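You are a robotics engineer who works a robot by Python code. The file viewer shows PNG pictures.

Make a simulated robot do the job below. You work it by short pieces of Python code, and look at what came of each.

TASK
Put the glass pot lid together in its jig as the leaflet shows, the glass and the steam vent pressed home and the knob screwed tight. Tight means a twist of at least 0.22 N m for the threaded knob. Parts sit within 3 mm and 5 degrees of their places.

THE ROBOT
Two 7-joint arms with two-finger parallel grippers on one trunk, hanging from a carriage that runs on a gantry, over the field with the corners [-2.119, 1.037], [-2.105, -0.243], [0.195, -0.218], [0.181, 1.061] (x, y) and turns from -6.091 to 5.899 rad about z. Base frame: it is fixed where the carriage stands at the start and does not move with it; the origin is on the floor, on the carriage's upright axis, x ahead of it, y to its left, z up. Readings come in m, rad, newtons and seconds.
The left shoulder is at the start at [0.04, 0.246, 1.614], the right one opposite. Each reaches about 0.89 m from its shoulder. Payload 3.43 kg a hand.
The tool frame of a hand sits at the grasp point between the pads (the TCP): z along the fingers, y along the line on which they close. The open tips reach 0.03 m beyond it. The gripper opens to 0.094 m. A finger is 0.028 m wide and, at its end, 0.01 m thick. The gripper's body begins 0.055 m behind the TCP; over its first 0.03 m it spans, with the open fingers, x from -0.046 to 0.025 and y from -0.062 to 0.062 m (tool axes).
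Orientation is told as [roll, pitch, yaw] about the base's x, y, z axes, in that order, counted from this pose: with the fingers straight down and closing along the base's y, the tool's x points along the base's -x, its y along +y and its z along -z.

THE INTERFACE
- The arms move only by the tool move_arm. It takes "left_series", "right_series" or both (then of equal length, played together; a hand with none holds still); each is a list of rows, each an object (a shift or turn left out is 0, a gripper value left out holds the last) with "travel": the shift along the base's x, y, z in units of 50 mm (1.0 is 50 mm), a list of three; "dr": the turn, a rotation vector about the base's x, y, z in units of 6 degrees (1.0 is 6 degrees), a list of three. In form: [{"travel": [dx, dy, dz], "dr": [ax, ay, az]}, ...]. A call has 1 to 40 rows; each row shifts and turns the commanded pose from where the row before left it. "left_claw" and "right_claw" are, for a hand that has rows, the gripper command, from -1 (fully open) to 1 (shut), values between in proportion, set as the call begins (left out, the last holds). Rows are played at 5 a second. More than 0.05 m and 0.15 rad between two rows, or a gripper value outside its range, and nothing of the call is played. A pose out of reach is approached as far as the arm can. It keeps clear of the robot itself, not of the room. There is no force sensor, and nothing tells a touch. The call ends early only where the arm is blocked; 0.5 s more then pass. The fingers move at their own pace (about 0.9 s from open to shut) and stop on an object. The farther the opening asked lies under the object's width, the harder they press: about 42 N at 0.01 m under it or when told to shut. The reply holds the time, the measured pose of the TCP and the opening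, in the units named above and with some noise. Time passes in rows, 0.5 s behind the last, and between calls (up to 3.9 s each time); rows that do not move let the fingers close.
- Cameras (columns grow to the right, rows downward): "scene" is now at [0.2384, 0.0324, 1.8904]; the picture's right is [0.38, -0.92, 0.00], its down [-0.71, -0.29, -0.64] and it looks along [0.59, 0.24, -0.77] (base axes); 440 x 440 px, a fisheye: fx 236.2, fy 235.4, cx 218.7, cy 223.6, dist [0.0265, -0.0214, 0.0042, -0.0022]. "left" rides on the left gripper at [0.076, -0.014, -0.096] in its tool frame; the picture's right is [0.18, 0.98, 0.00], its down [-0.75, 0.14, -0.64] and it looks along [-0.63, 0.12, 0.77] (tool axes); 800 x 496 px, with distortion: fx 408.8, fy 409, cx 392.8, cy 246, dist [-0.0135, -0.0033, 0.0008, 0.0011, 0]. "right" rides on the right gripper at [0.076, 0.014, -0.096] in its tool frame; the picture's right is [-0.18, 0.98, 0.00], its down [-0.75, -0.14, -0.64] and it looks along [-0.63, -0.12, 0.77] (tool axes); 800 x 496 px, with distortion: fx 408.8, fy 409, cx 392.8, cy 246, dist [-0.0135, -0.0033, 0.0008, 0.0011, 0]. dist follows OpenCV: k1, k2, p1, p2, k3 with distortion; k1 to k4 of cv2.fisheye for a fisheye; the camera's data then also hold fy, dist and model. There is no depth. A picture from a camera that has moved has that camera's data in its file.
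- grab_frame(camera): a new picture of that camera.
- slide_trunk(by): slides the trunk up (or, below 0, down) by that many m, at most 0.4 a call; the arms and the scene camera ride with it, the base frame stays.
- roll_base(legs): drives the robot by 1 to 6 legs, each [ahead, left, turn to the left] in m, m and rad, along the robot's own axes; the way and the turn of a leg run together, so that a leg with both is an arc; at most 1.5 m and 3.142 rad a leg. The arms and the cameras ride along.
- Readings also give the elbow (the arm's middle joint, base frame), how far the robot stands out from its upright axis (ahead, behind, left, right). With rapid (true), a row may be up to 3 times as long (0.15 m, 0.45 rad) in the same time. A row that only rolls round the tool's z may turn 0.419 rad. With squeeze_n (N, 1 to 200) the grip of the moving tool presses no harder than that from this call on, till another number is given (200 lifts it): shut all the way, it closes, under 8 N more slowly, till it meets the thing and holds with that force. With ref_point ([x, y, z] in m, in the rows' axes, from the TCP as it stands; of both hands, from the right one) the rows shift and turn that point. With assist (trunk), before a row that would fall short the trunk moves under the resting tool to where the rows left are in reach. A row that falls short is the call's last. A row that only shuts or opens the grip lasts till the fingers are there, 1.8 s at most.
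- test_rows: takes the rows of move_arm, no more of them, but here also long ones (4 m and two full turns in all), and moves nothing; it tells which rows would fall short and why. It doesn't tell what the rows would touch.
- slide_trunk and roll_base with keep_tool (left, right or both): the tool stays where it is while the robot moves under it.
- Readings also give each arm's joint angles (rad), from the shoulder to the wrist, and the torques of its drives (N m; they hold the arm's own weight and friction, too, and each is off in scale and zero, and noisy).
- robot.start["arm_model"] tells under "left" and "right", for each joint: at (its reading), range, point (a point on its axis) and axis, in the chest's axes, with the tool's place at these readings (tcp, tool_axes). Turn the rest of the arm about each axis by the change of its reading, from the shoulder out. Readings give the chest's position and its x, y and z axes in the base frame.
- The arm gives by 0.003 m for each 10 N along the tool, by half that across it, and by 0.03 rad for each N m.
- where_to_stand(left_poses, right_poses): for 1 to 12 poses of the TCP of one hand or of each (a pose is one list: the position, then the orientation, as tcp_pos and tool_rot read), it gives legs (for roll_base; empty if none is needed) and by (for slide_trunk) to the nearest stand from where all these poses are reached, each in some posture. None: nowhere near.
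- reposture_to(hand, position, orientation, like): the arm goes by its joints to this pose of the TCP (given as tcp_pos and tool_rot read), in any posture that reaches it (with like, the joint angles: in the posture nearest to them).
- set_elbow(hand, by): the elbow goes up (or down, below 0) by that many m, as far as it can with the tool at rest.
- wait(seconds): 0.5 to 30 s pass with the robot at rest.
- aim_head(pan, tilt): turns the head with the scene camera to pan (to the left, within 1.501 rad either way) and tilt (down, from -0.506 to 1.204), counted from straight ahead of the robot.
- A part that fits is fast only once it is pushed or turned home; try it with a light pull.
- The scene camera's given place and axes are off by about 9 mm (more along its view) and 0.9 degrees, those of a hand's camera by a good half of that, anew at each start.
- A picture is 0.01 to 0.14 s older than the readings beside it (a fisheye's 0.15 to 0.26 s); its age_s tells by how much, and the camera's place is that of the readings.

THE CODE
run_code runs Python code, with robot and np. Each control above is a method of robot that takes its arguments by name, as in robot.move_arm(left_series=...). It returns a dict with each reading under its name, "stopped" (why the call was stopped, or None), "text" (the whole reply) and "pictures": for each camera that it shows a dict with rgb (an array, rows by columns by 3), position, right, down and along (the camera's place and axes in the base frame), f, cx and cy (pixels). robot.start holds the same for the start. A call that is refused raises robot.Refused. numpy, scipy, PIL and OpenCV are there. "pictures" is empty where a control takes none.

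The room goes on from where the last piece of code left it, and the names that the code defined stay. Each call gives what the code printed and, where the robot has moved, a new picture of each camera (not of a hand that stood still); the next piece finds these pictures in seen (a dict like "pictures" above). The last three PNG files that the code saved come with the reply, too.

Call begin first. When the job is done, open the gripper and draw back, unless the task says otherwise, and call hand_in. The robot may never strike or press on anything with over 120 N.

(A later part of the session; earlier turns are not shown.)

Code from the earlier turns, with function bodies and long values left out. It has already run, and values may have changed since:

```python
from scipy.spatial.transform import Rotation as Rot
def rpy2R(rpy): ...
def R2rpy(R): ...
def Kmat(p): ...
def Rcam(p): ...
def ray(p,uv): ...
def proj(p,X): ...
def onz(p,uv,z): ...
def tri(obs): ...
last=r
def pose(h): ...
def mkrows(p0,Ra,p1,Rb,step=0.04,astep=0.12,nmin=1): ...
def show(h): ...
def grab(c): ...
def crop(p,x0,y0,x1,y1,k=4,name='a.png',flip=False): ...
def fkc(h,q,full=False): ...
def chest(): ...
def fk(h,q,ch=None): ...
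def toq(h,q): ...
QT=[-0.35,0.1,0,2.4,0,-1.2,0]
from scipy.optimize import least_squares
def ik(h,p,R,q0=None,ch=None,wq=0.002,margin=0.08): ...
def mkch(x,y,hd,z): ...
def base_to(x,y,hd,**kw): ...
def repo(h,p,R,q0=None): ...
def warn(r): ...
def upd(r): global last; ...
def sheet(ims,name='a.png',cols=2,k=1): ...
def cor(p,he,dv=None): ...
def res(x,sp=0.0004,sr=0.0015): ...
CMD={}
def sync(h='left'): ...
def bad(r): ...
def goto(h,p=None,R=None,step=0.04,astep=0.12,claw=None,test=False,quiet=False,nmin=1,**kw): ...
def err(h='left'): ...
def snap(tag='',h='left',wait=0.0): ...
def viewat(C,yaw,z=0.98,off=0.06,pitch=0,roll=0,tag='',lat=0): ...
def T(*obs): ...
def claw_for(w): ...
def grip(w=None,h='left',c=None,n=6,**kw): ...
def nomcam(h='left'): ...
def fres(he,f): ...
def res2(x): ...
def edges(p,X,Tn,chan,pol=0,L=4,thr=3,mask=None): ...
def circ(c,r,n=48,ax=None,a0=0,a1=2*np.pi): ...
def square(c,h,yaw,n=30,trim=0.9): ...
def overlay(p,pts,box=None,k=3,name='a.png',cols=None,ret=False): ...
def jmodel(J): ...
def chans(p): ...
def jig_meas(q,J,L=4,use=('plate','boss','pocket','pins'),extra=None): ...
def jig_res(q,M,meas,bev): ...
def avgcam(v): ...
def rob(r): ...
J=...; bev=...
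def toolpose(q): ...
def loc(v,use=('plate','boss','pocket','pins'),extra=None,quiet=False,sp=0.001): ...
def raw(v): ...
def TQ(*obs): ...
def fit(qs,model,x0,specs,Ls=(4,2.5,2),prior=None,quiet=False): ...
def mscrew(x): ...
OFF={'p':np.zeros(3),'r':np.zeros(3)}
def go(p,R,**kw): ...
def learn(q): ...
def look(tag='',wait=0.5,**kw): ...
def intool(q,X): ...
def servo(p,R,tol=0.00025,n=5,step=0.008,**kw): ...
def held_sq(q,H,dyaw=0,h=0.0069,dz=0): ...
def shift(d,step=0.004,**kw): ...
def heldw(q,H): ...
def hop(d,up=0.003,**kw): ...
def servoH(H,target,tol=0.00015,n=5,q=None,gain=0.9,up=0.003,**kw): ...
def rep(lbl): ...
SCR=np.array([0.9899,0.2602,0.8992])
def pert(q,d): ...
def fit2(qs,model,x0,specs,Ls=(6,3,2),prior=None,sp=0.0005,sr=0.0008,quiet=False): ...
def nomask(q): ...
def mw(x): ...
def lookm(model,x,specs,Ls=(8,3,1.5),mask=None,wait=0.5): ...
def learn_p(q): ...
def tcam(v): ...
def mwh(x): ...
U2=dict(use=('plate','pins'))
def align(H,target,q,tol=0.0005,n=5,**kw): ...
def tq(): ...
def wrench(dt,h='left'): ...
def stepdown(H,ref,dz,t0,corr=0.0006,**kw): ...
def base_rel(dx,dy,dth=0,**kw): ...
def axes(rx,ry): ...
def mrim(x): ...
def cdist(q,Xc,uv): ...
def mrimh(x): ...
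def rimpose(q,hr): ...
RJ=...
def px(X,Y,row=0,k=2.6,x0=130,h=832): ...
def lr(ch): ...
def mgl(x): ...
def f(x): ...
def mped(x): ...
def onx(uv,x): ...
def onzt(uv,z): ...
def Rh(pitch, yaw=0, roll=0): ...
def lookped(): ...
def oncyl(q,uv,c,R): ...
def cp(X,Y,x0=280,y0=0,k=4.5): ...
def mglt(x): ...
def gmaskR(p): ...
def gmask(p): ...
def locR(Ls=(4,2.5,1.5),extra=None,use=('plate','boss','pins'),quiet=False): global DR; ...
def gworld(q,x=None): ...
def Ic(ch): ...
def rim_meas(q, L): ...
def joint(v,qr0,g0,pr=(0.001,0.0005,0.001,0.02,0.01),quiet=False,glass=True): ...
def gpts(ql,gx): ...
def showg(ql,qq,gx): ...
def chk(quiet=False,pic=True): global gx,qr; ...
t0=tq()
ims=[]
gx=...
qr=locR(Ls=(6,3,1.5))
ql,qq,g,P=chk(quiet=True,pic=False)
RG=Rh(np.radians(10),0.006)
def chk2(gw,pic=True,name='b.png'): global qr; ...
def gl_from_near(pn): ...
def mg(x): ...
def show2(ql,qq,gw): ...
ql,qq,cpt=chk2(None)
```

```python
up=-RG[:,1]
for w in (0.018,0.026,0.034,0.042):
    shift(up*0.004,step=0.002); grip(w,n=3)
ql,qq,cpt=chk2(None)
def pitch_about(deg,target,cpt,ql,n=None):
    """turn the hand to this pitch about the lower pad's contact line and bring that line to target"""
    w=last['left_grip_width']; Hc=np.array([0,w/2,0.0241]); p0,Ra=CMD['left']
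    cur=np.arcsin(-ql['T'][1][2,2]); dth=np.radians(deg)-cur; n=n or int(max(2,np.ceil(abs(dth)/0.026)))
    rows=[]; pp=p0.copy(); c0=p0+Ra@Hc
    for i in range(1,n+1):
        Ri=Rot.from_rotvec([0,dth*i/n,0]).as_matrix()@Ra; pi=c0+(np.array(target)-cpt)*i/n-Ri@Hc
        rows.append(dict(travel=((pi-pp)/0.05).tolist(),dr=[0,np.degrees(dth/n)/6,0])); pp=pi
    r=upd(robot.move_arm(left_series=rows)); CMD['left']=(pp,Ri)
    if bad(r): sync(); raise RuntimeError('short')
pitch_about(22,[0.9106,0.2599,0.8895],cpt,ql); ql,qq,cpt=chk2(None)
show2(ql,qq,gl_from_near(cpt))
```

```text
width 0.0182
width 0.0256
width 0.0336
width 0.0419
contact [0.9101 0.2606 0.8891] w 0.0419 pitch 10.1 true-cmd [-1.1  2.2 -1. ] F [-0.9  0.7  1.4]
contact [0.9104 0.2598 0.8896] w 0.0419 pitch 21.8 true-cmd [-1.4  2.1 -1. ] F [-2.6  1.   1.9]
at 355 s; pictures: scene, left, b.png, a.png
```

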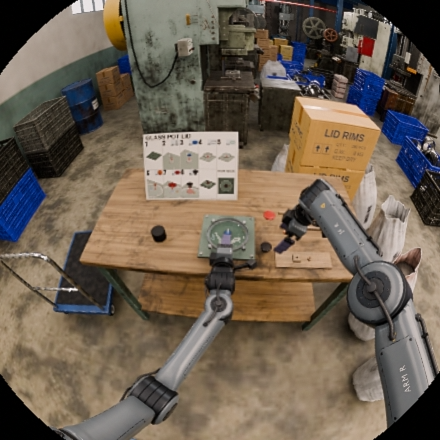

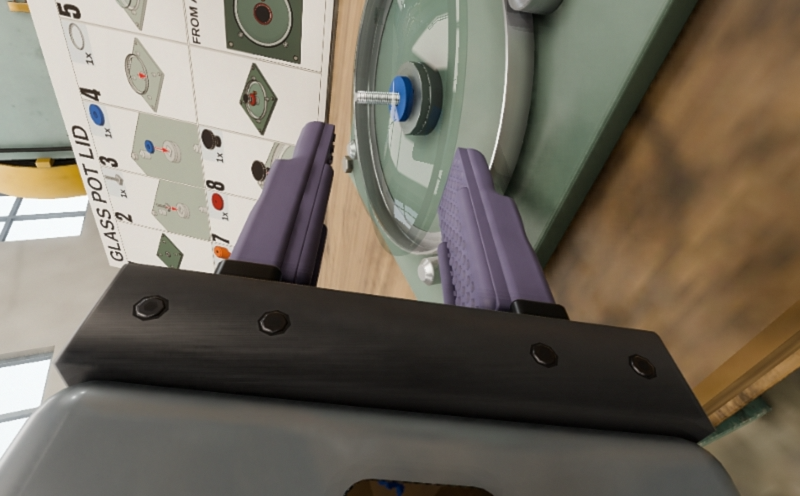

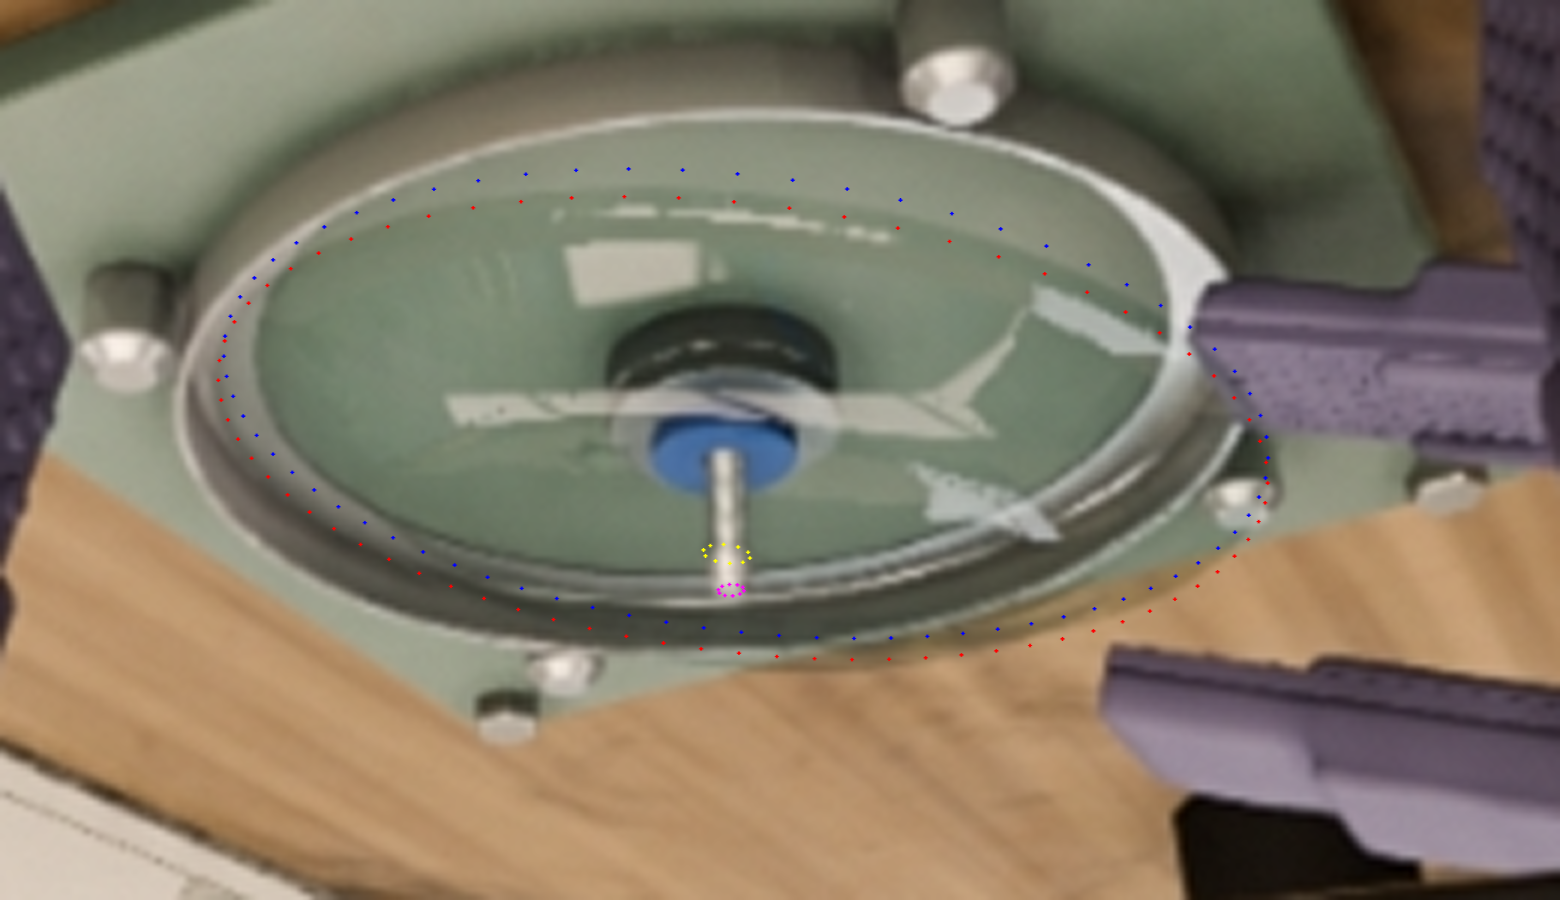

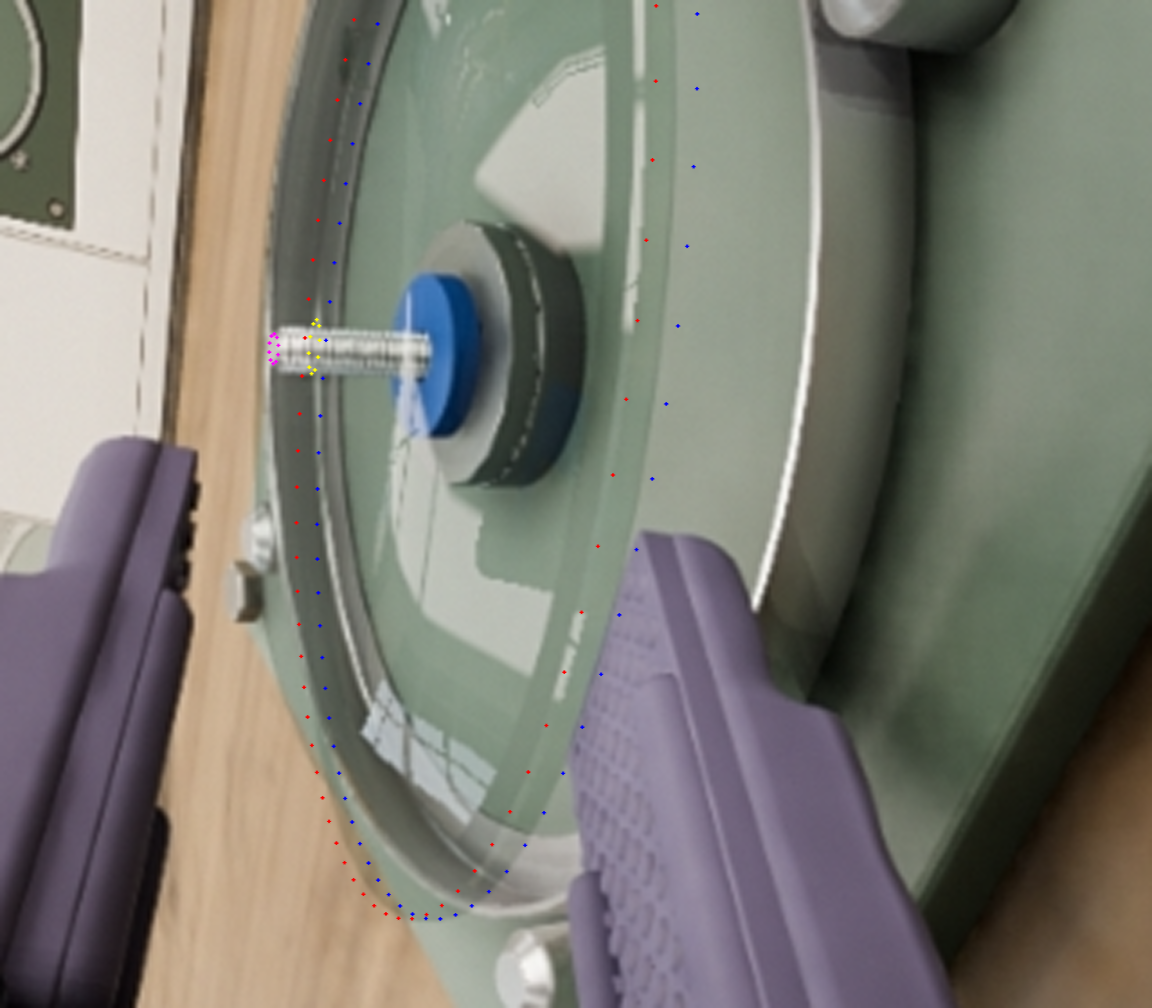

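```python
pitch_about(36,[0.9112,0.2599,0.8885],cpt,ql); ql,qq,cpt=chk2(None)
pitch_about(48,[0.9115,0.2599,0.8870],cpt,ql); ql,qq,cpt=chk2(None)
def fitglass(qs,g0,Ls=(4,2.5,1.5),prior=(.002,.002,.003,.04,.04)):
    GS2=dict(bot=(lambda ch:lr(ch)-0.15*ch['I'],-1,1.2,lambda c:c>0.2))
    return fit2(qs,mg,g0,GS2,Ls=Ls,prior=list(prior),sp=1e-4,sr=2e-4)[0]
g0=gl_from_near(cpt); g0[3]=-0.03
gw=fitglass([ql,qq],g0); show2(ql,qq,gw)
def ginfo(gw):
    ax=axes(gw[3],gw[4]); c=gw[:3]; print('hole',c+0.016*ax[:,2],'near',c-0.0778*ax[:,0],'far',c+0.0778*ax[:,0],'left',c+0.0778*ax[:,1],'right',c-0.0778*ax[:,1])
ginfo(gw)
```

```text
contact [0.9107 0.2583 0.8888] w 0.0419 pitch 36.1 true-cmd [-1.9  0.4 -0.7] F [-7.1  1.8  2.6]
contact [0.9114 0.26   0.8871] w 0.0419 pitch 47.8 true-cmd [-2.1  0.5 -0.7] F [-8.5  2.5  1.4]
fit [ 0.98793  0.26061  0.87513 -0.01175  0.16639] sd [ 1.37  1.46  2.01 22.43 17.62] n 24 rms 0.42
hole [0.9906 0.2608 0.8909] near [0.9112 0.2607 0.888 ] far [1.0647 0.2605 0.8622] left [0.9878 0.3384 0.8742] right [0.988  0.1828 0.876 ]
at 360 s; pictures: scene, left, b.png, a.png
```

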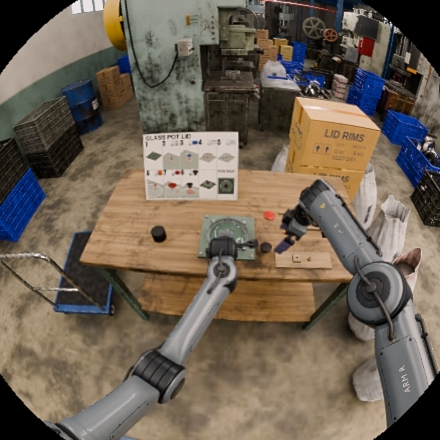

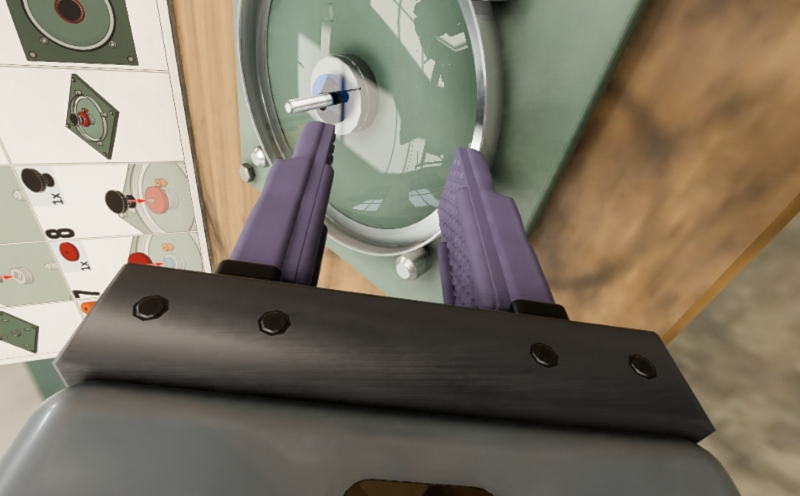

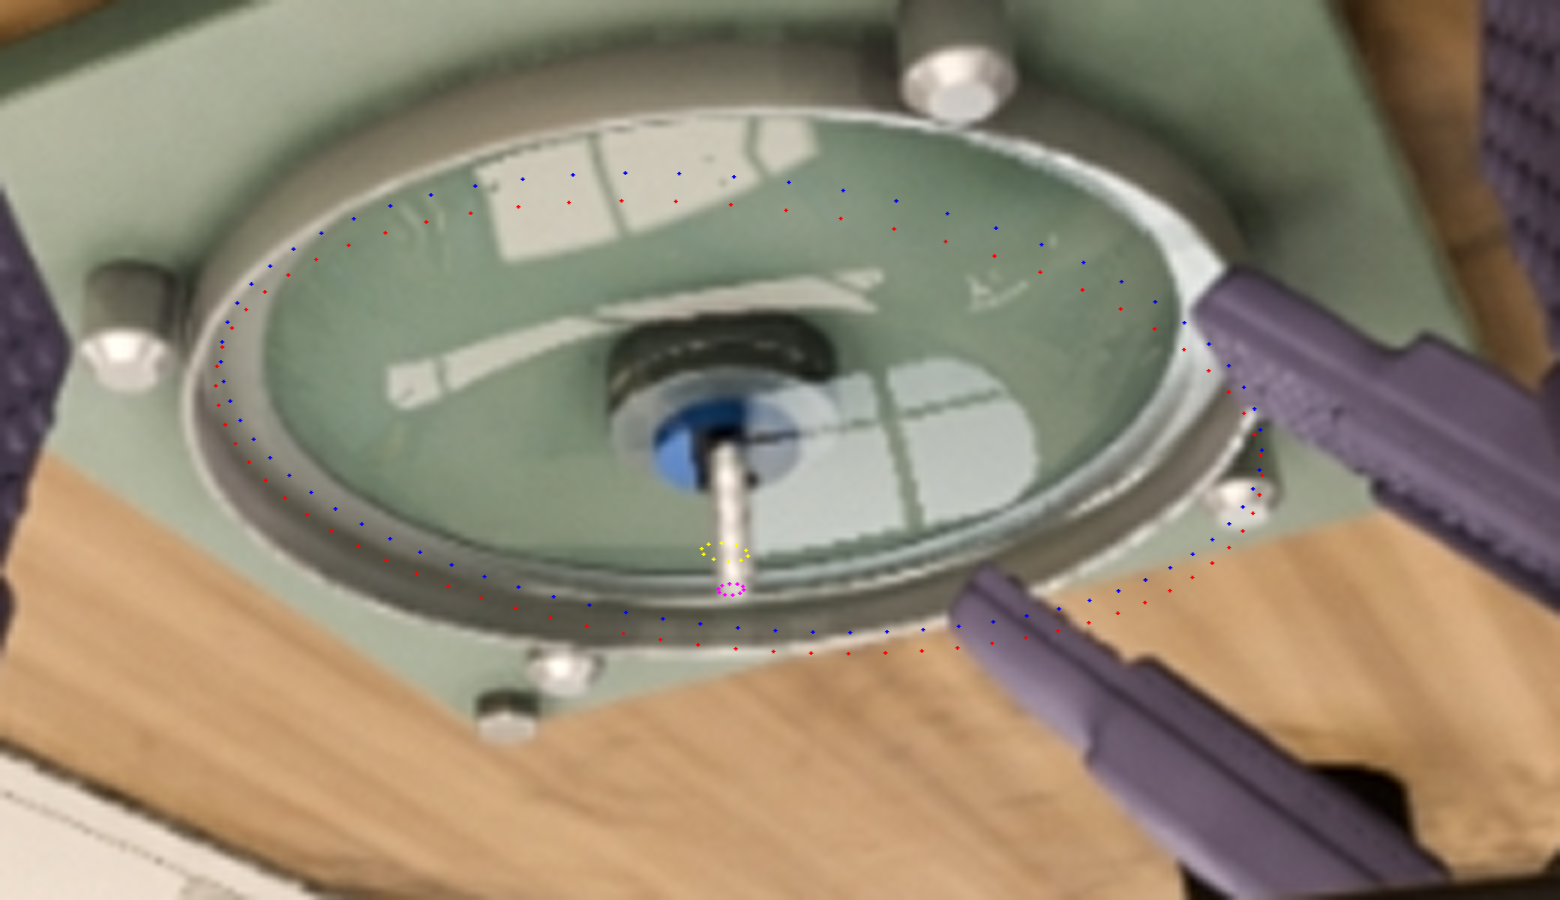

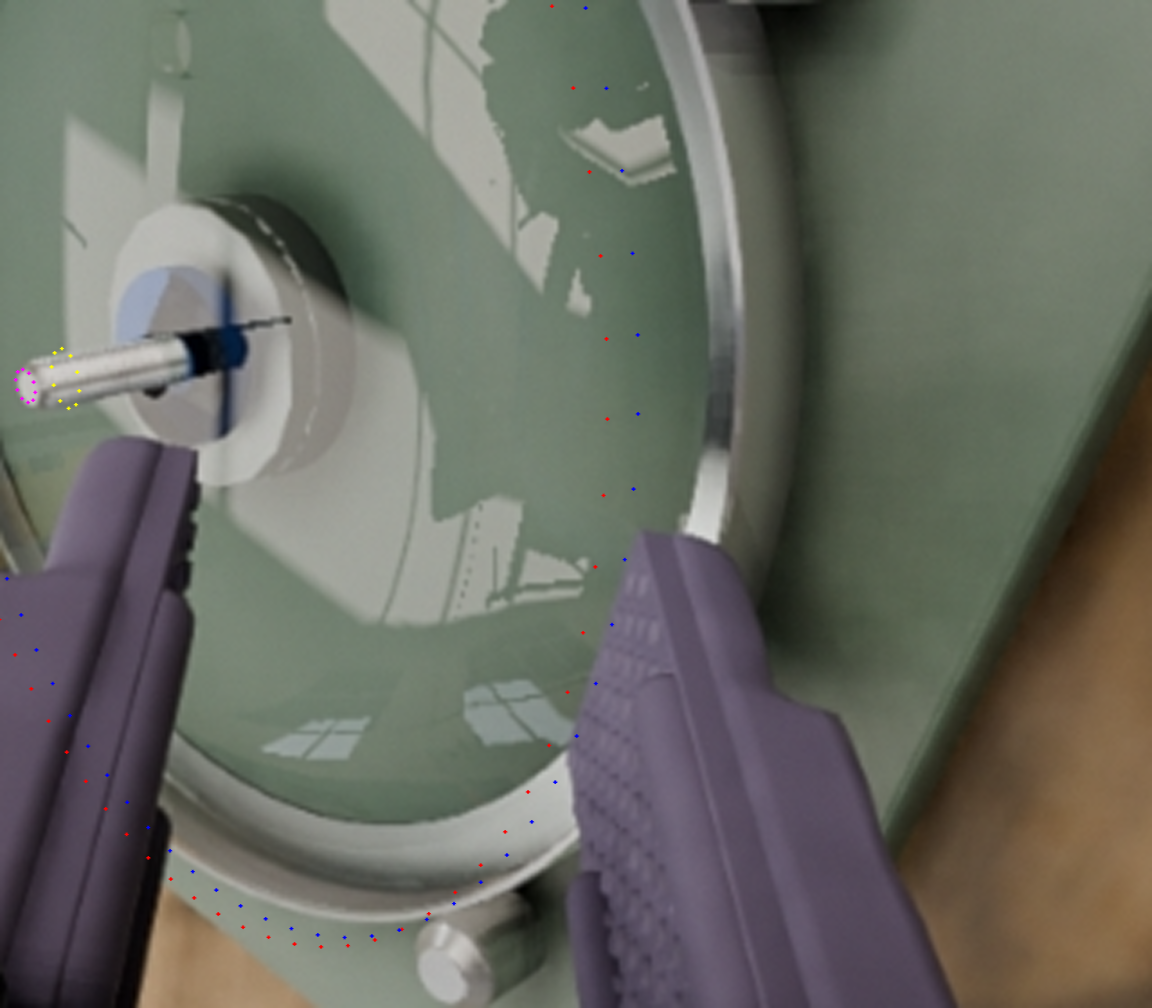

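```python
shift([-0.01,0,0.03],step=0.008)
go([0.84,0.28,0.99],Rh(np.radians(48)),claw=-1)
goto('right',[0.80,0.0,1.02],rpy2R([0,-0.5,0.8]))
goto('right',[0.68,-0.04,1.03],rpy2R([0,-0.8,0.2]))
show('right')
try: toq('right',QT); sync('right')
except robot.Refused as e: print(e)
```

```text
left cmd [0.8427 0.2787 0.9902] [-0.7367 -0.0016  1.5732] | read-cmd mm [-1.9  1.3  0.7] mrad [ 0.  3. -0.] w 0.0939 q [0.485, -0.11, -0.501, 1.477, 0.723, -1.23, 1.356]
right cmd [0.8  0.   1.02] [-0.  -0.5  0.8] | read-cmd mm [ 0.9 -1.9  0.8] mrad [ 4.  2. -2.] w 0.0941 q [1.6, 0.787, -1.791, 1.536, -0.871, 0.054, 1.534]
right cmd [ 0.68 -0.04  1.03] [-0.  -0.8  0.2] | read-cmd mm [0.3 0.9 0.6] mrad [4. 1. 2.] w 0.0941 q [1.435, 1.213, -1.749, 2.238, -0.628, -0.709, 2.014]
right pos [0.6803, -0.0391, 1.0306] rot [0.006, -0.8, 0.198] w 0.0941 
   q [1.435, 1.213, -1.749, 2.238, -0.628, -0.709, 2.014] tq [12.71, 1.26, 8.69, 2.23, 1.2, -0.38, -0.01] elbow [0.3647, -0.3427, 1.2849]
right pos [0.6122, -0.0535, 0.9955] rot [-0.137, -0.848, 0.13] w 0.0941 
   q [-0.354, 0.099, 0.024, 2.402, -0.072, -1.192, 0.056] tq [3.76, 2.06, 0.89, 9.93, 0.04, 0.68, -0.05] elbow [0.1351, -0.064, 0.981]
at 371 s; pictures: scene, right, left
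```

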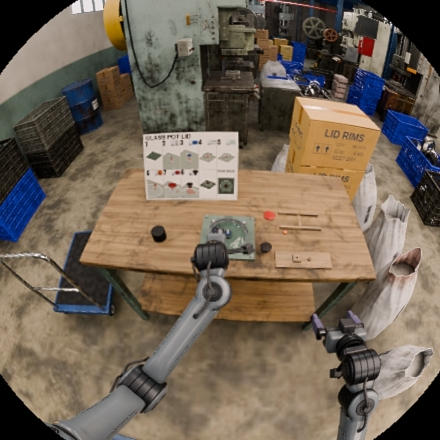

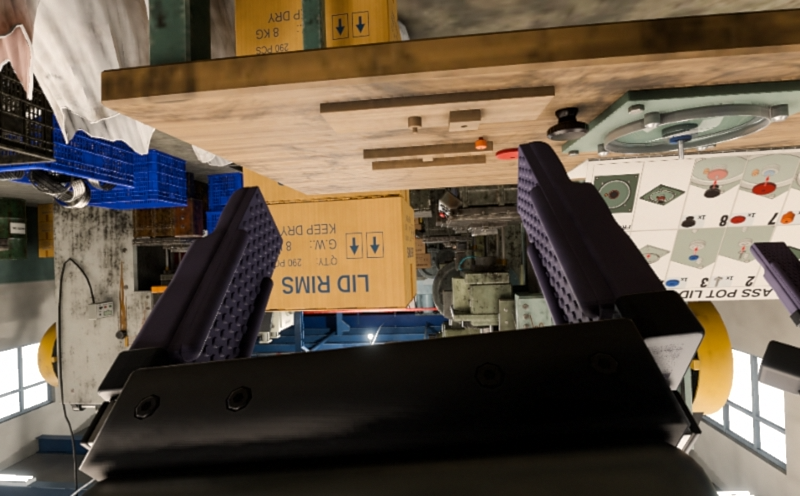

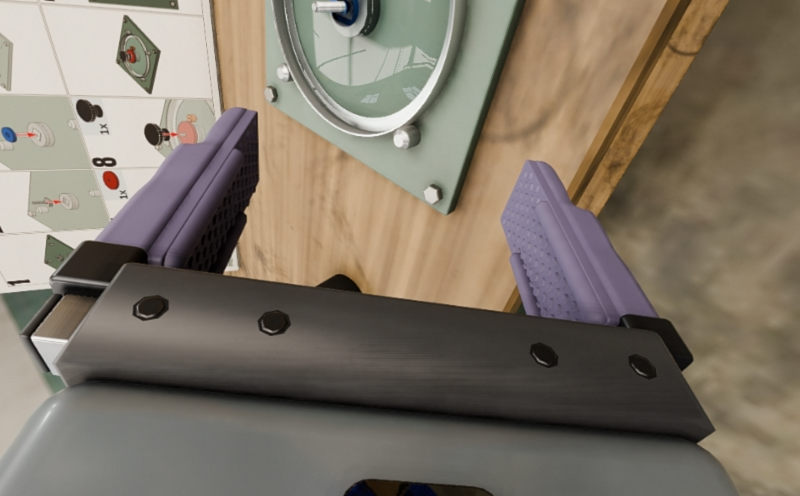

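```python
upd(robot.slide_trunk(by=0.07)); sync()
OFF['p']=np.zeros(3); OFF['r']=np.zeros(3)
go([0.85,0.3,1.03],[0,-0.6,0.0])
base_rel(0.003,-0.11,keep_tool='left')
base_rel(0,0,-1.04,keep_tool='left'); show('left')
upd(robot.aim_head(pan=1.15,tilt=0.8))
go([0.93,0.26,0.96],[0,-0.2,0.0]); qa=look(use=('plate','pins'))
crop(qa,200,0,620,300,k=3.8)
```

```text
left cmd [0.85 0.3  1.03] [ 0.  -0.6  0. ] | read-cmd mm [0.  2.1 3.6] mrad [-6.  0. -5.] w 0.0939 q [0.548, 0.051, -0.449, 1.422, -0.11, -1.351, 0.565]
[0.1895, 0.1081, -0.008] [0.1882, 0.1078, 1.3796]
[0.1903, 0.111, -1.043] [0.1871, 0.1097, 1.38]
left pos [0.849, 0.3093, 1.0325] rot [-0.011, -0.601, 0.011] w 0.0939 
   q [0.44, -0.068, 1.747, 2.136, -0.501, -1.553, -0.307] tq [6.53, 8.41, -3.68, 7.27, -0.34, 0.45, -0.11] elbow [0.4962, 0.0815, 1.0712]
left cmd [0.93 0.26 0.96] [ 0.  -0.2  0. ] | read-cmd mm [-1.2  2.4  1.4] mrad [2. 0. 2.] w 0.0939 q [0.169, 0.243, 1.267, 1.604, -0.349, -1.7, 0.101]
loc d [-0.4 -0.2 -0.2 -0.2  0.5  0. ] n [77, 0, 42] rms 0.21 TCP [0.9286 0.2616 0.9614] [ 0.0002 -0.2009  0.0019]
at 391 s; pictures: scene, right, left, a.png
```

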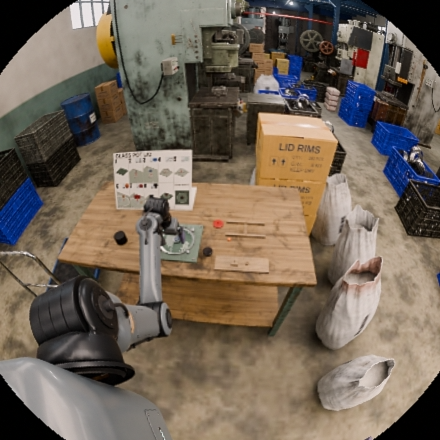

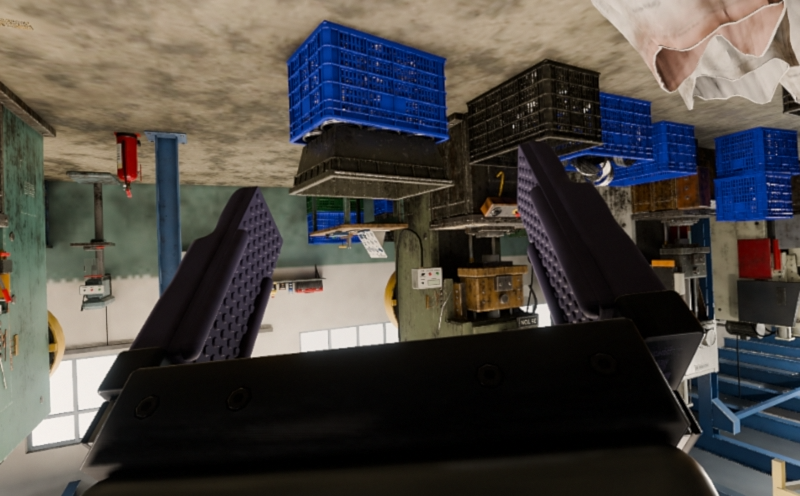

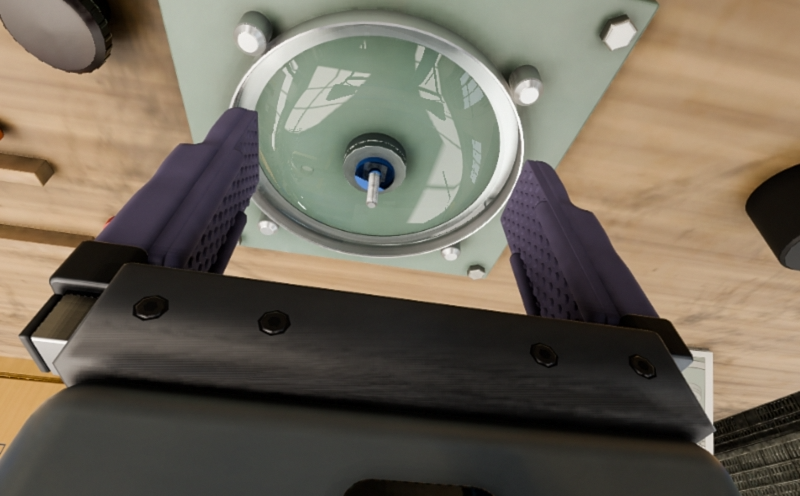

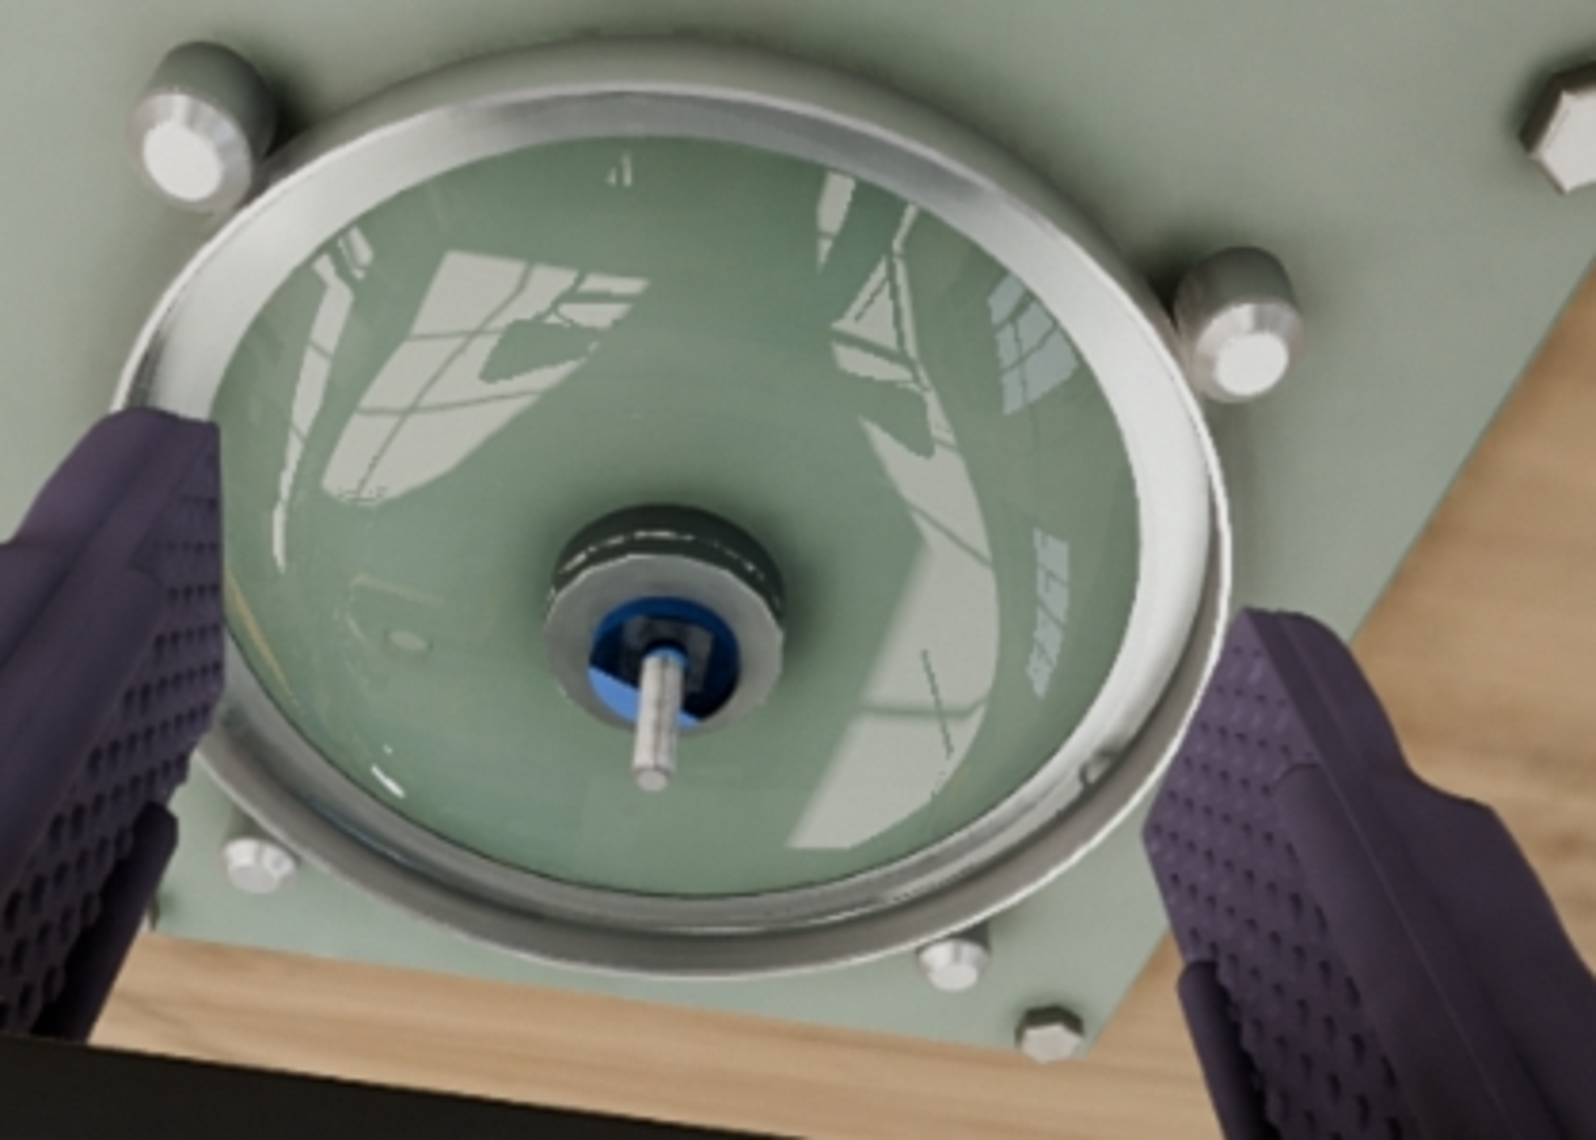

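```python
print(onz(qa,(307,168),0.878))
go([0.975,0.205,0.95],[0,0,1.2]); qb=look(use=('plate','pins'))
go([0.98,0.26,0.945],[0,0,-1.3]); qc=look(use=('plate','pins'))
go([0.96,0.225,0.935],[0,-0.05,0.0]); qd=look(use=('plate','pins'))
QS=[qa,qb,qc,qd]
RJ2,_=fit2(QS,mrim,[0.9892,0.2599,*RJ[2:]],dict(inn=('GM',-1,1.5,lambda c:c>-0.3),top=('GM',1,1.5,lambda c:c<-0.3)),Ls=(3,2,1.5),sp=1e-4,sr=2e-4,prior=[.002,.002,.002,.02,.02,.0003,.0003,.0003,.0003])
VH=np.array([0.990,0.223,0.878]); ims=[]
for qq in QS:
    for Xc in (VH,np.array([0.9899,0.26,0.886])):
        c=proj(qq,Xc).astype(int); c[1]=np.clip(c[1],40,450); print(c)
        ims.append(overlay(qq,[circ(SCR,0.0019,10)[0]],(c[0]-40,c[1]-40,c[0]+40,c[1]+40),k=5,ret=True))
sheet(ims,cols=4)
```

```text
[0.9906 0.2234 0.878 ]
left cmd [0.9764 0.2034 0.9486] [0.0008 0.0005 1.198 ] | read-cmd mm [ 0.1 -0.   1.7] mrad [-1. -4. -1.] w 0.0939 q [0.264, 0.454, 0.923, 1.243, 0.25, -1.765, 0.997]
loc d [-0.4  0.7  0.1  0.5  0.3  0.5] n [27, 18, 12] rms 0.28 TCP [0.9756 0.204  0.9503] [-0.0032 -0.0006  1.1956]
left cmd [0.9808 0.2594 0.9433] [-0.0038  0.0015 -1.2976] | read-cmd mm [-1.6  2.3  0.2] mrad [-6. -4.  4.] w 0.0939 q [0.3, 0.578, 1.29, 1.033, -0.969, -1.735, -0.625]
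loc d [ 0.3  0.1  0.   0.1 -0.4 -0.8] n [45, 0, 22] rms 0.19 TCP [0.9793 0.2621 0.9439] [-0.0026 -0.0009 -1.2937]
left cmd [0.9615 0.2223 0.9344] [ 0.002  -0.0482 -0.004 ] | read-cmd mm [-1.4  2.1  0.5] mrad [-6. -3. -1.] w 0.0939 q [0.236, 0.379, 1.143, 1.319, -0.36, -1.719, 0.216]
loc d [-0.7  0.4 -0.3  0.5  0.4  0.1] n [36, 0, 23] rms 0.22 TCP [0.9593 0.2242 0.9344] [-0.0038 -0.0495 -0.0054]
fit [ 0.9891   0.26012  0.86271  0.00044 -0.0007   0.08088  0.01057  0.06979 -0.0006 ] sd [0.09 0.07 0.27 1.7  2.25 0.11 0.26 0.06 0.26] n 194 rms 0.45
[306 167]
[372 188]
[369 163]
[383 233]
[374 203]
[410 150]
[377 190]
[456 213]
at 403 s; pictures: scene, left, a.png
```

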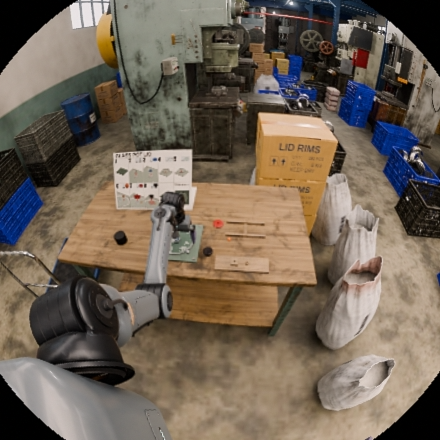

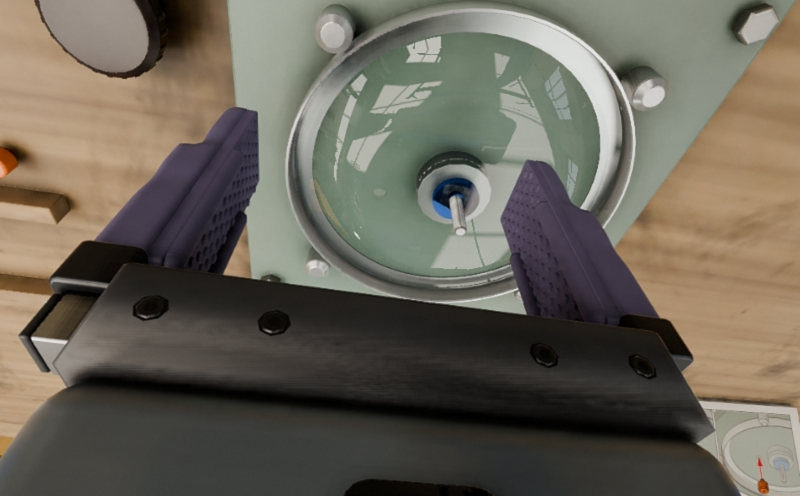

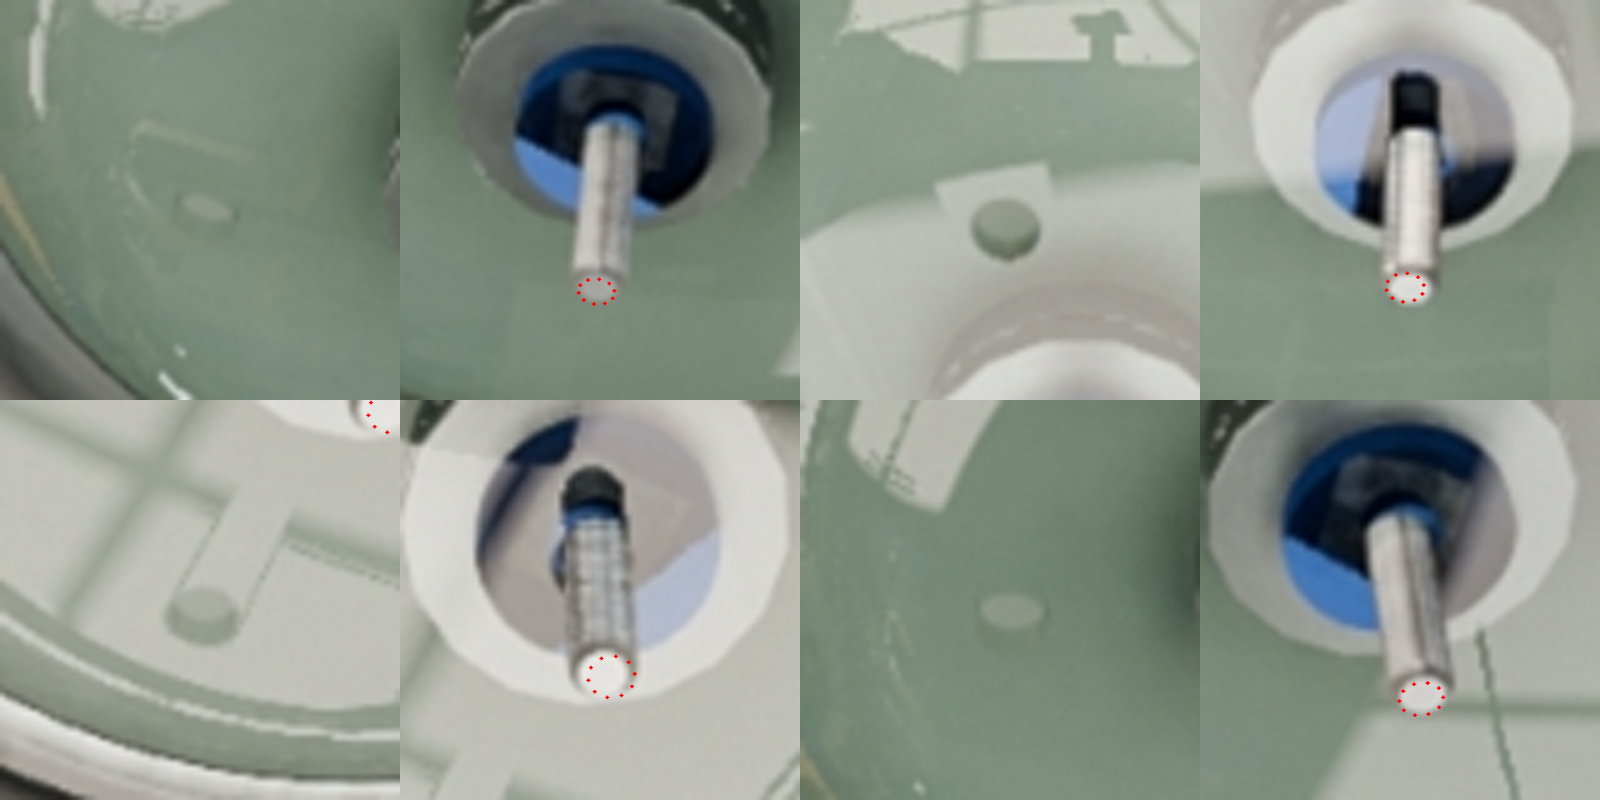

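```python
def sp_(c,X,Y): return np.array([c[0]-40+(X+.5)/5-.5,c[1]-40+(Y+.5)/5-.5])
X0,e=tri([(qb,sp_((369,163),206,229)),(qc,sp_((374,203),202,217)),(qd,sp_((377,190),211,222))]); print(X0,e)
def mh(x): return dict(h=circ(x[:3],x[3],24))
VHf,_=fit2([qb,qc],mh,[*X0,0.0033],dict(h=('I',1,2,None)),Ls=(2,1.5),sp=1e-4,sr=2e-4)
ST,_=fit2(QS,mh,[*SCR,0.0019],dict(h=('I',-1,4,None)),Ls=(1.5,1.2),sp=1e-4,sr=2e-4)
print('azimuth',np.degrees(np.arctan2(VHf[1]-J[1],VHf[0]-J[0])),'radius',np.hypot(VHf[1]-J[1],VHf[0]-J[0]),'jig',np.degrees(J[3])-90)
ims=[]
for qq in QS:
    c=proj(qq,VHf[:3]).astype(int); ims.append(overlay(qq,[mh(VHf)['h'][0]],(c[0]-25,c[1]-25,c[0]+25,c[1]+25),k=8,ret=True))
sheet(ims,cols=4)
```

```text
[0.9895 0.2235 0.8815] [array([ 0.3, -0.1]), array([ 0.2, -0.1]), array([-0.2,  0.2])]
fit [0.98961 0.22353 0.88158 0.00337] sd [0.11 0.11 0.18 0.05] n 60 rms 0.48
fit [0.98923 0.26024 0.89935 0.00191] sd [0.09 0.07 0.13 0.03] n 119 rms 0.31
azimuth -89.76798522534887 radius 0.036385268560364094 jig -89.22004640664186
at 403 s; pictures: a.png
```

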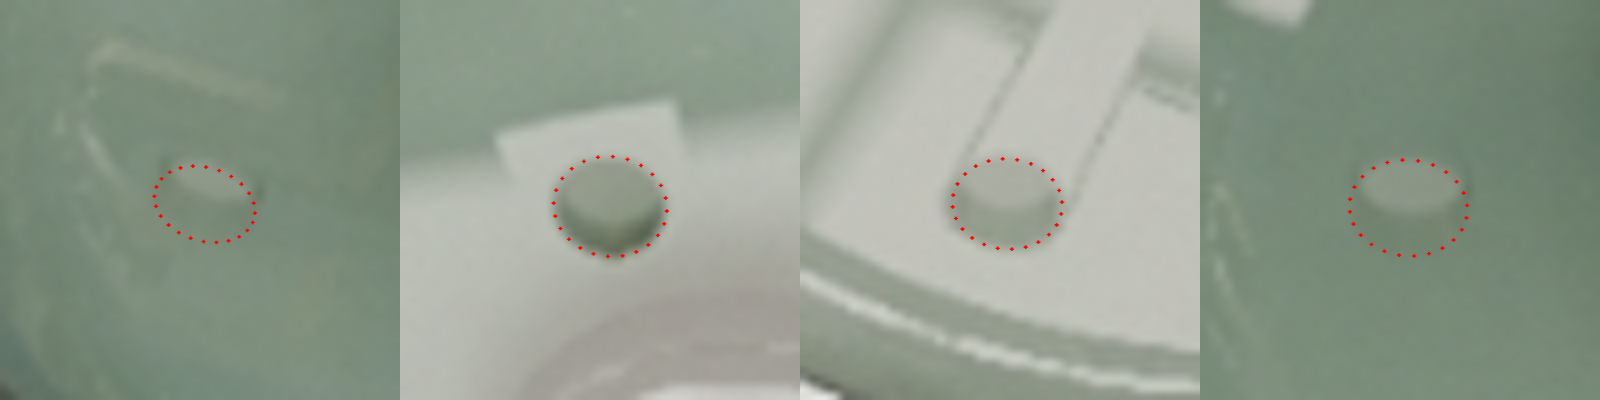

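```python
SCR=ST[:3].copy()
go([0.9893,0.2601,0.93],[0,0,0.0],claw=claw_for(0.026),step=0.02); upd(robot.wait(seconds=0.6))
go([0.9893,0.2601,0.916],[0,0,0.0],step=0.005); q=look(**U2)
go([0.9893,0.2601,0.915],[0,0,0.0],step=0.005); q=look(**U2); t0=tq(); off0=q['T'][0]-q['cmd'][0]
def press(dz,n,fmax=60,**kw):
    for i in range(n):
        shift([0,0,-dz]); q=loc(snap('p',wait=0.5),quiet=True,**kw); F=wrench(tq()-t0); d=q['T'][0]-q['cmd'][0]-off0
        print('tip z %.4f'%(q['T'][0][2]-0.03),'xy',q['T'][0][:2],'give mm',(d*1000).round(1),'F',F[:3].round(1),'rpy',np.degrees(R2rpy(q['T'][1])).round(1))
        if F[2]>fmax or d[2]>fmax*0.0003: break
    return q
q=press(0.0015,8,fmax=30,**U2)
```

```text
left cmd [0.9915 0.2582 0.93  ] [0.0058 0.0012 0.0017] | read-cmd mm [-0.7  2.8  1.4] mrad [-2.  3. -1.] w 0.0265 q [0.26, 0.539, 1.147, 1.079, -0.344, -1.679, 0.175]
left cmd [0.9915 0.2582 0.916 ] [0.0058 0.0012 0.0017] | read-cmd mm [-1.3  1.9  0.2] mrad [-2.  3. -1.] w 0.0265 q [0.253, 0.541, 1.136, 1.04, -0.335, -1.639, 0.176]
loc d [-0.3  0.1  0.6  0.6 -0.3 -0.5] n [49, 0, 11] rms 0.20 TCP [0.9907 0.2608 0.9166] [0.0052 0.0042 0.0009]
left cmd [0.9901 0.2575 0.9143] [ 0.0006 -0.003   0.0008] | read-cmd mm [-2.  2. -0.] mrad [-2. -2. -2.] w 0.0265 q [0.248, 0.525, 1.147, 1.059, -0.34, -1.632, 0.173]
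loc d [ 0.1  0.1 -0.2  0.3  0.  -0. ] n [50, 0, 8] rms 0.16 TCP [0.9883 0.2596 0.9145] [-0.0017 -0.0055  0.0003]
tip z 0.8826 xy [0.9885 0.2598] give mm [ 0.2  0.1 -0.4] F [1.7 0.2 0.1] rpy [-0.1 -0.3  0. ]
tip z 0.8821 xy [0.9888 0.2594] give mm [ 0.6 -0.2  0.6] F [-0.9 -0.5  2.8] rpy [ 0.  -0.2  0. ]
tip z 0.8820 xy [0.9889 0.2594] give mm [ 0.6 -0.2  2. ] F [-2.3 -0.9  5.1] rpy [ 0.  -0.1  0.1]
tip z 0.8820 xy [0.9896 0.26  ] give mm [1.3 0.3 3.5] F [-3.4 -1.1  8.9] rpy [-0.1 -0.1  0.1]
tip z 0.8821 xy [0.9896 0.2599] give mm [1.3 0.3 5. ] F [-3.  -1.3 10.5] rpy [-0.1 -0.1  0.1]
tip z 0.8820 xy [0.9896 0.26  ] give mm [1.3 0.3 6.5] F [-4.7 -2.1 14.6] rpy [-0.1 -0.   0.1]
tip z 0.8820 xy [0.9902 0.2602] give mm [2.  0.5 8. ] F [-4.3 -1.8 16.1] rpy [-0.1 -0.1  0.1]
tip z 0.8820 xy [0.9903 0.2602] give mm [2.  0.5 9.5] F [-5.3 -0.6 17.8] rpy [-0.1 -0.   0.1]
at 415 s; pictures: scene, left
```

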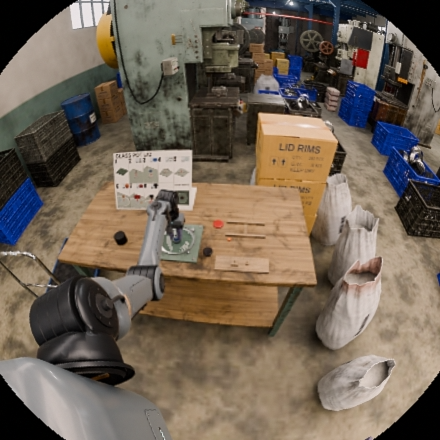

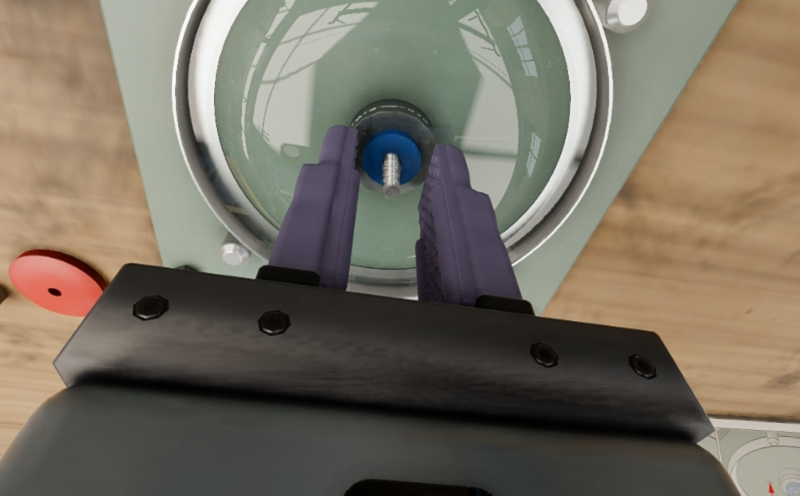

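```python
q=press(0.0015,6,fmax=60,**U2)
```

```text
tip z 0.8820 xy [0.9904 0.2602] give mm [ 2.1  0.5 11. ] F [-6.8 -2.7 22. ] rpy [-0.1 -0.   0.1]
tip z 0.8820 xy [0.9906 0.2603] give mm [ 2.3  0.7 12.5] F [-7.8 -3.1 24.3] rpy [-0.1  0.   0.2]
tip z 0.8820 xy [0.9906 0.2604] give mm [ 2.3  0.8 14. ] F [-11.1  -4.2  29. ] rpy [-0.1  0.   0.1]
tip z 0.8820 xy [0.9906 0.2604] give mm [ 2.4  0.8 15.5] F [-12.3  -4.4  31.3] rpy [-0.1  0.   0.2]
tip z 0.8820 xy [0.9907 0.2604] give mm [ 2.4  0.8 17. ] F [-15.1  -5.2  36.1] rpy [-0.1  0.1  0.2]
tip z 0.8820 xy [0.9907 0.2604] give mm [ 2.4  0.8 18.5] F [-15.8  -5.7  38.1] rpy [-0.1  0.1  0.1]
at 420 s; pictures: scene
```

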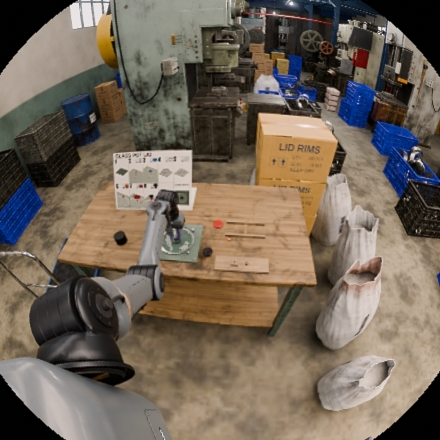

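```python
print('dtau',tq()-t0)
p_,R_,pts,axs=fkc('left',last['left_joint angles'],True); Cx=chest()[1]
Jl=np.array([np.cross(a,p_+R_[:,2]*0.03-c) for a,c in zip(axs,pts)])@Cx.T; print(Jl.round(2)); print('force only',np.linalg.lstsq(Jl,-(tq()-t0),rcond=None)[0])
qp=q
shift([0,0,0.018],step=0.003); shift([0,0,0.025],step=0.008)
go([0.975,0.205,0.95],[0,0,1.2],claw=-1); upd(robot.wait(seconds=0.5)); qb=look(**U2)
go([0.98,0.26,0.945],[0,0,-1.3]); qc=look(**U2)
def survey(QS):
    r,_=fit2(QS,mrim,RJ2,dict(inn=('GM',-1,1.5,lambda c:c>-0.3),top=('GM',1,1.5,lambda c:c<-0.3)),Ls=(4,2,1.5),sp=1e-4,sr=2e-4,prior=[.002,.002,.002,.02,.02,.0001,.0001,.0001,.0001])
    v,_=fit2(QS[:2],mh,VHf,dict(h=('I',1,2,None)),Ls=(5,3,1.5),sp=1e-4,sr=2e-4,prior=[.003,.003,.003,.0001])
    s_,_=fit2(QS,mh,ST,dict(h=('I',-1,4,None)),Ls=(2.5,1.5,1.2),sp=1e-4,sr=2e-4,prior=[.003,.003,.0002,.0001])
    ims=[]
    for qq in QS:
        for Xc in (v[:3],np.array([0.9899,0.26,0.886])):
            c=proj(qq,Xc).astype(int); c[1]=np.clip(c[1],40,450)
            ims.append(overlay(qq,[mh(s_)['h'][0][::2],mh(v)['h'][0][::2]],(c[0]-40,c[1]-40,c[0]+40,c[1]+40),k=5,ret=True))
    sheet(ims,cols=4); return r,v,s_
r_,v_,s_=survey([qb,qc])
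```

```text
dtau [ -7.68 -11.27   0.53  -9.38   0.56   3.45  -0.02]
[[ 0.25 -0.43  0.23]
 [ 0.4   0.38  0.51]
 [-0.01  0.2   0.01]
 [ 0.23  0.04  0.36]
 [ 0.01  0.07 -0.  ]
 [ 0.22 -0.04 -0.  ]
 [-0.    0.   -0.  ]]
force only [-15.9111  -5.6275  38.6485]
left cmd [0.9768 0.2029 0.9498] [ 0.0032 -0.0012  1.2005] | read-cmd mm [-0.6  0.8 -0.7] mrad [ 1. -4. -4.] w 0.0939 q [0.264, 0.457, 0.916, 1.241, 0.269, -1.768, 0.983]
loc d [-0.7  0.1  0.4  0.1  0.5  0.3] n [27, 18, 11] rms 0.28 TCP [0.9757 0.2037 0.9497] [ 0.0006 -0.0003  1.1973]
left cmd [0.9811 0.2592 0.9451] [-0.0015  0.0023 -1.2967] | read-cmd mm [-0.3  1.5 -0.3] mrad [-1. -2.  2.] w 0.0939 q [0.293, 0.559, 1.271, 1.07, -0.862, -1.74, -0.712]
loc d [-0.3  0.6 -0.3  0.9  0.1 -0.2] n [46, 0, 24] rms 0.20 TCP [0.98   0.262  0.9452] [-0.0005  0.0038 -1.2924]
fit [ 0.99011  0.26062  0.86251 -0.00331 -0.00198  0.08087  0.01057  0.06978 -0.00061] sd [0.1  0.12 0.32 4.39 4.63 0.08 0.1  0.07 0.1 ] n 78 rms 0.38
fit [0.9913  0.22346 0.88167 0.00338] sd [0.11 0.11 0.19 0.04] n 63 rms 0.46
fit [0.9896  0.26034 0.89936 0.00193] sd [0.1  0.1  0.13 0.04] n 64 rms 0.25
at 431 s; pictures: scene, left, a.png
```

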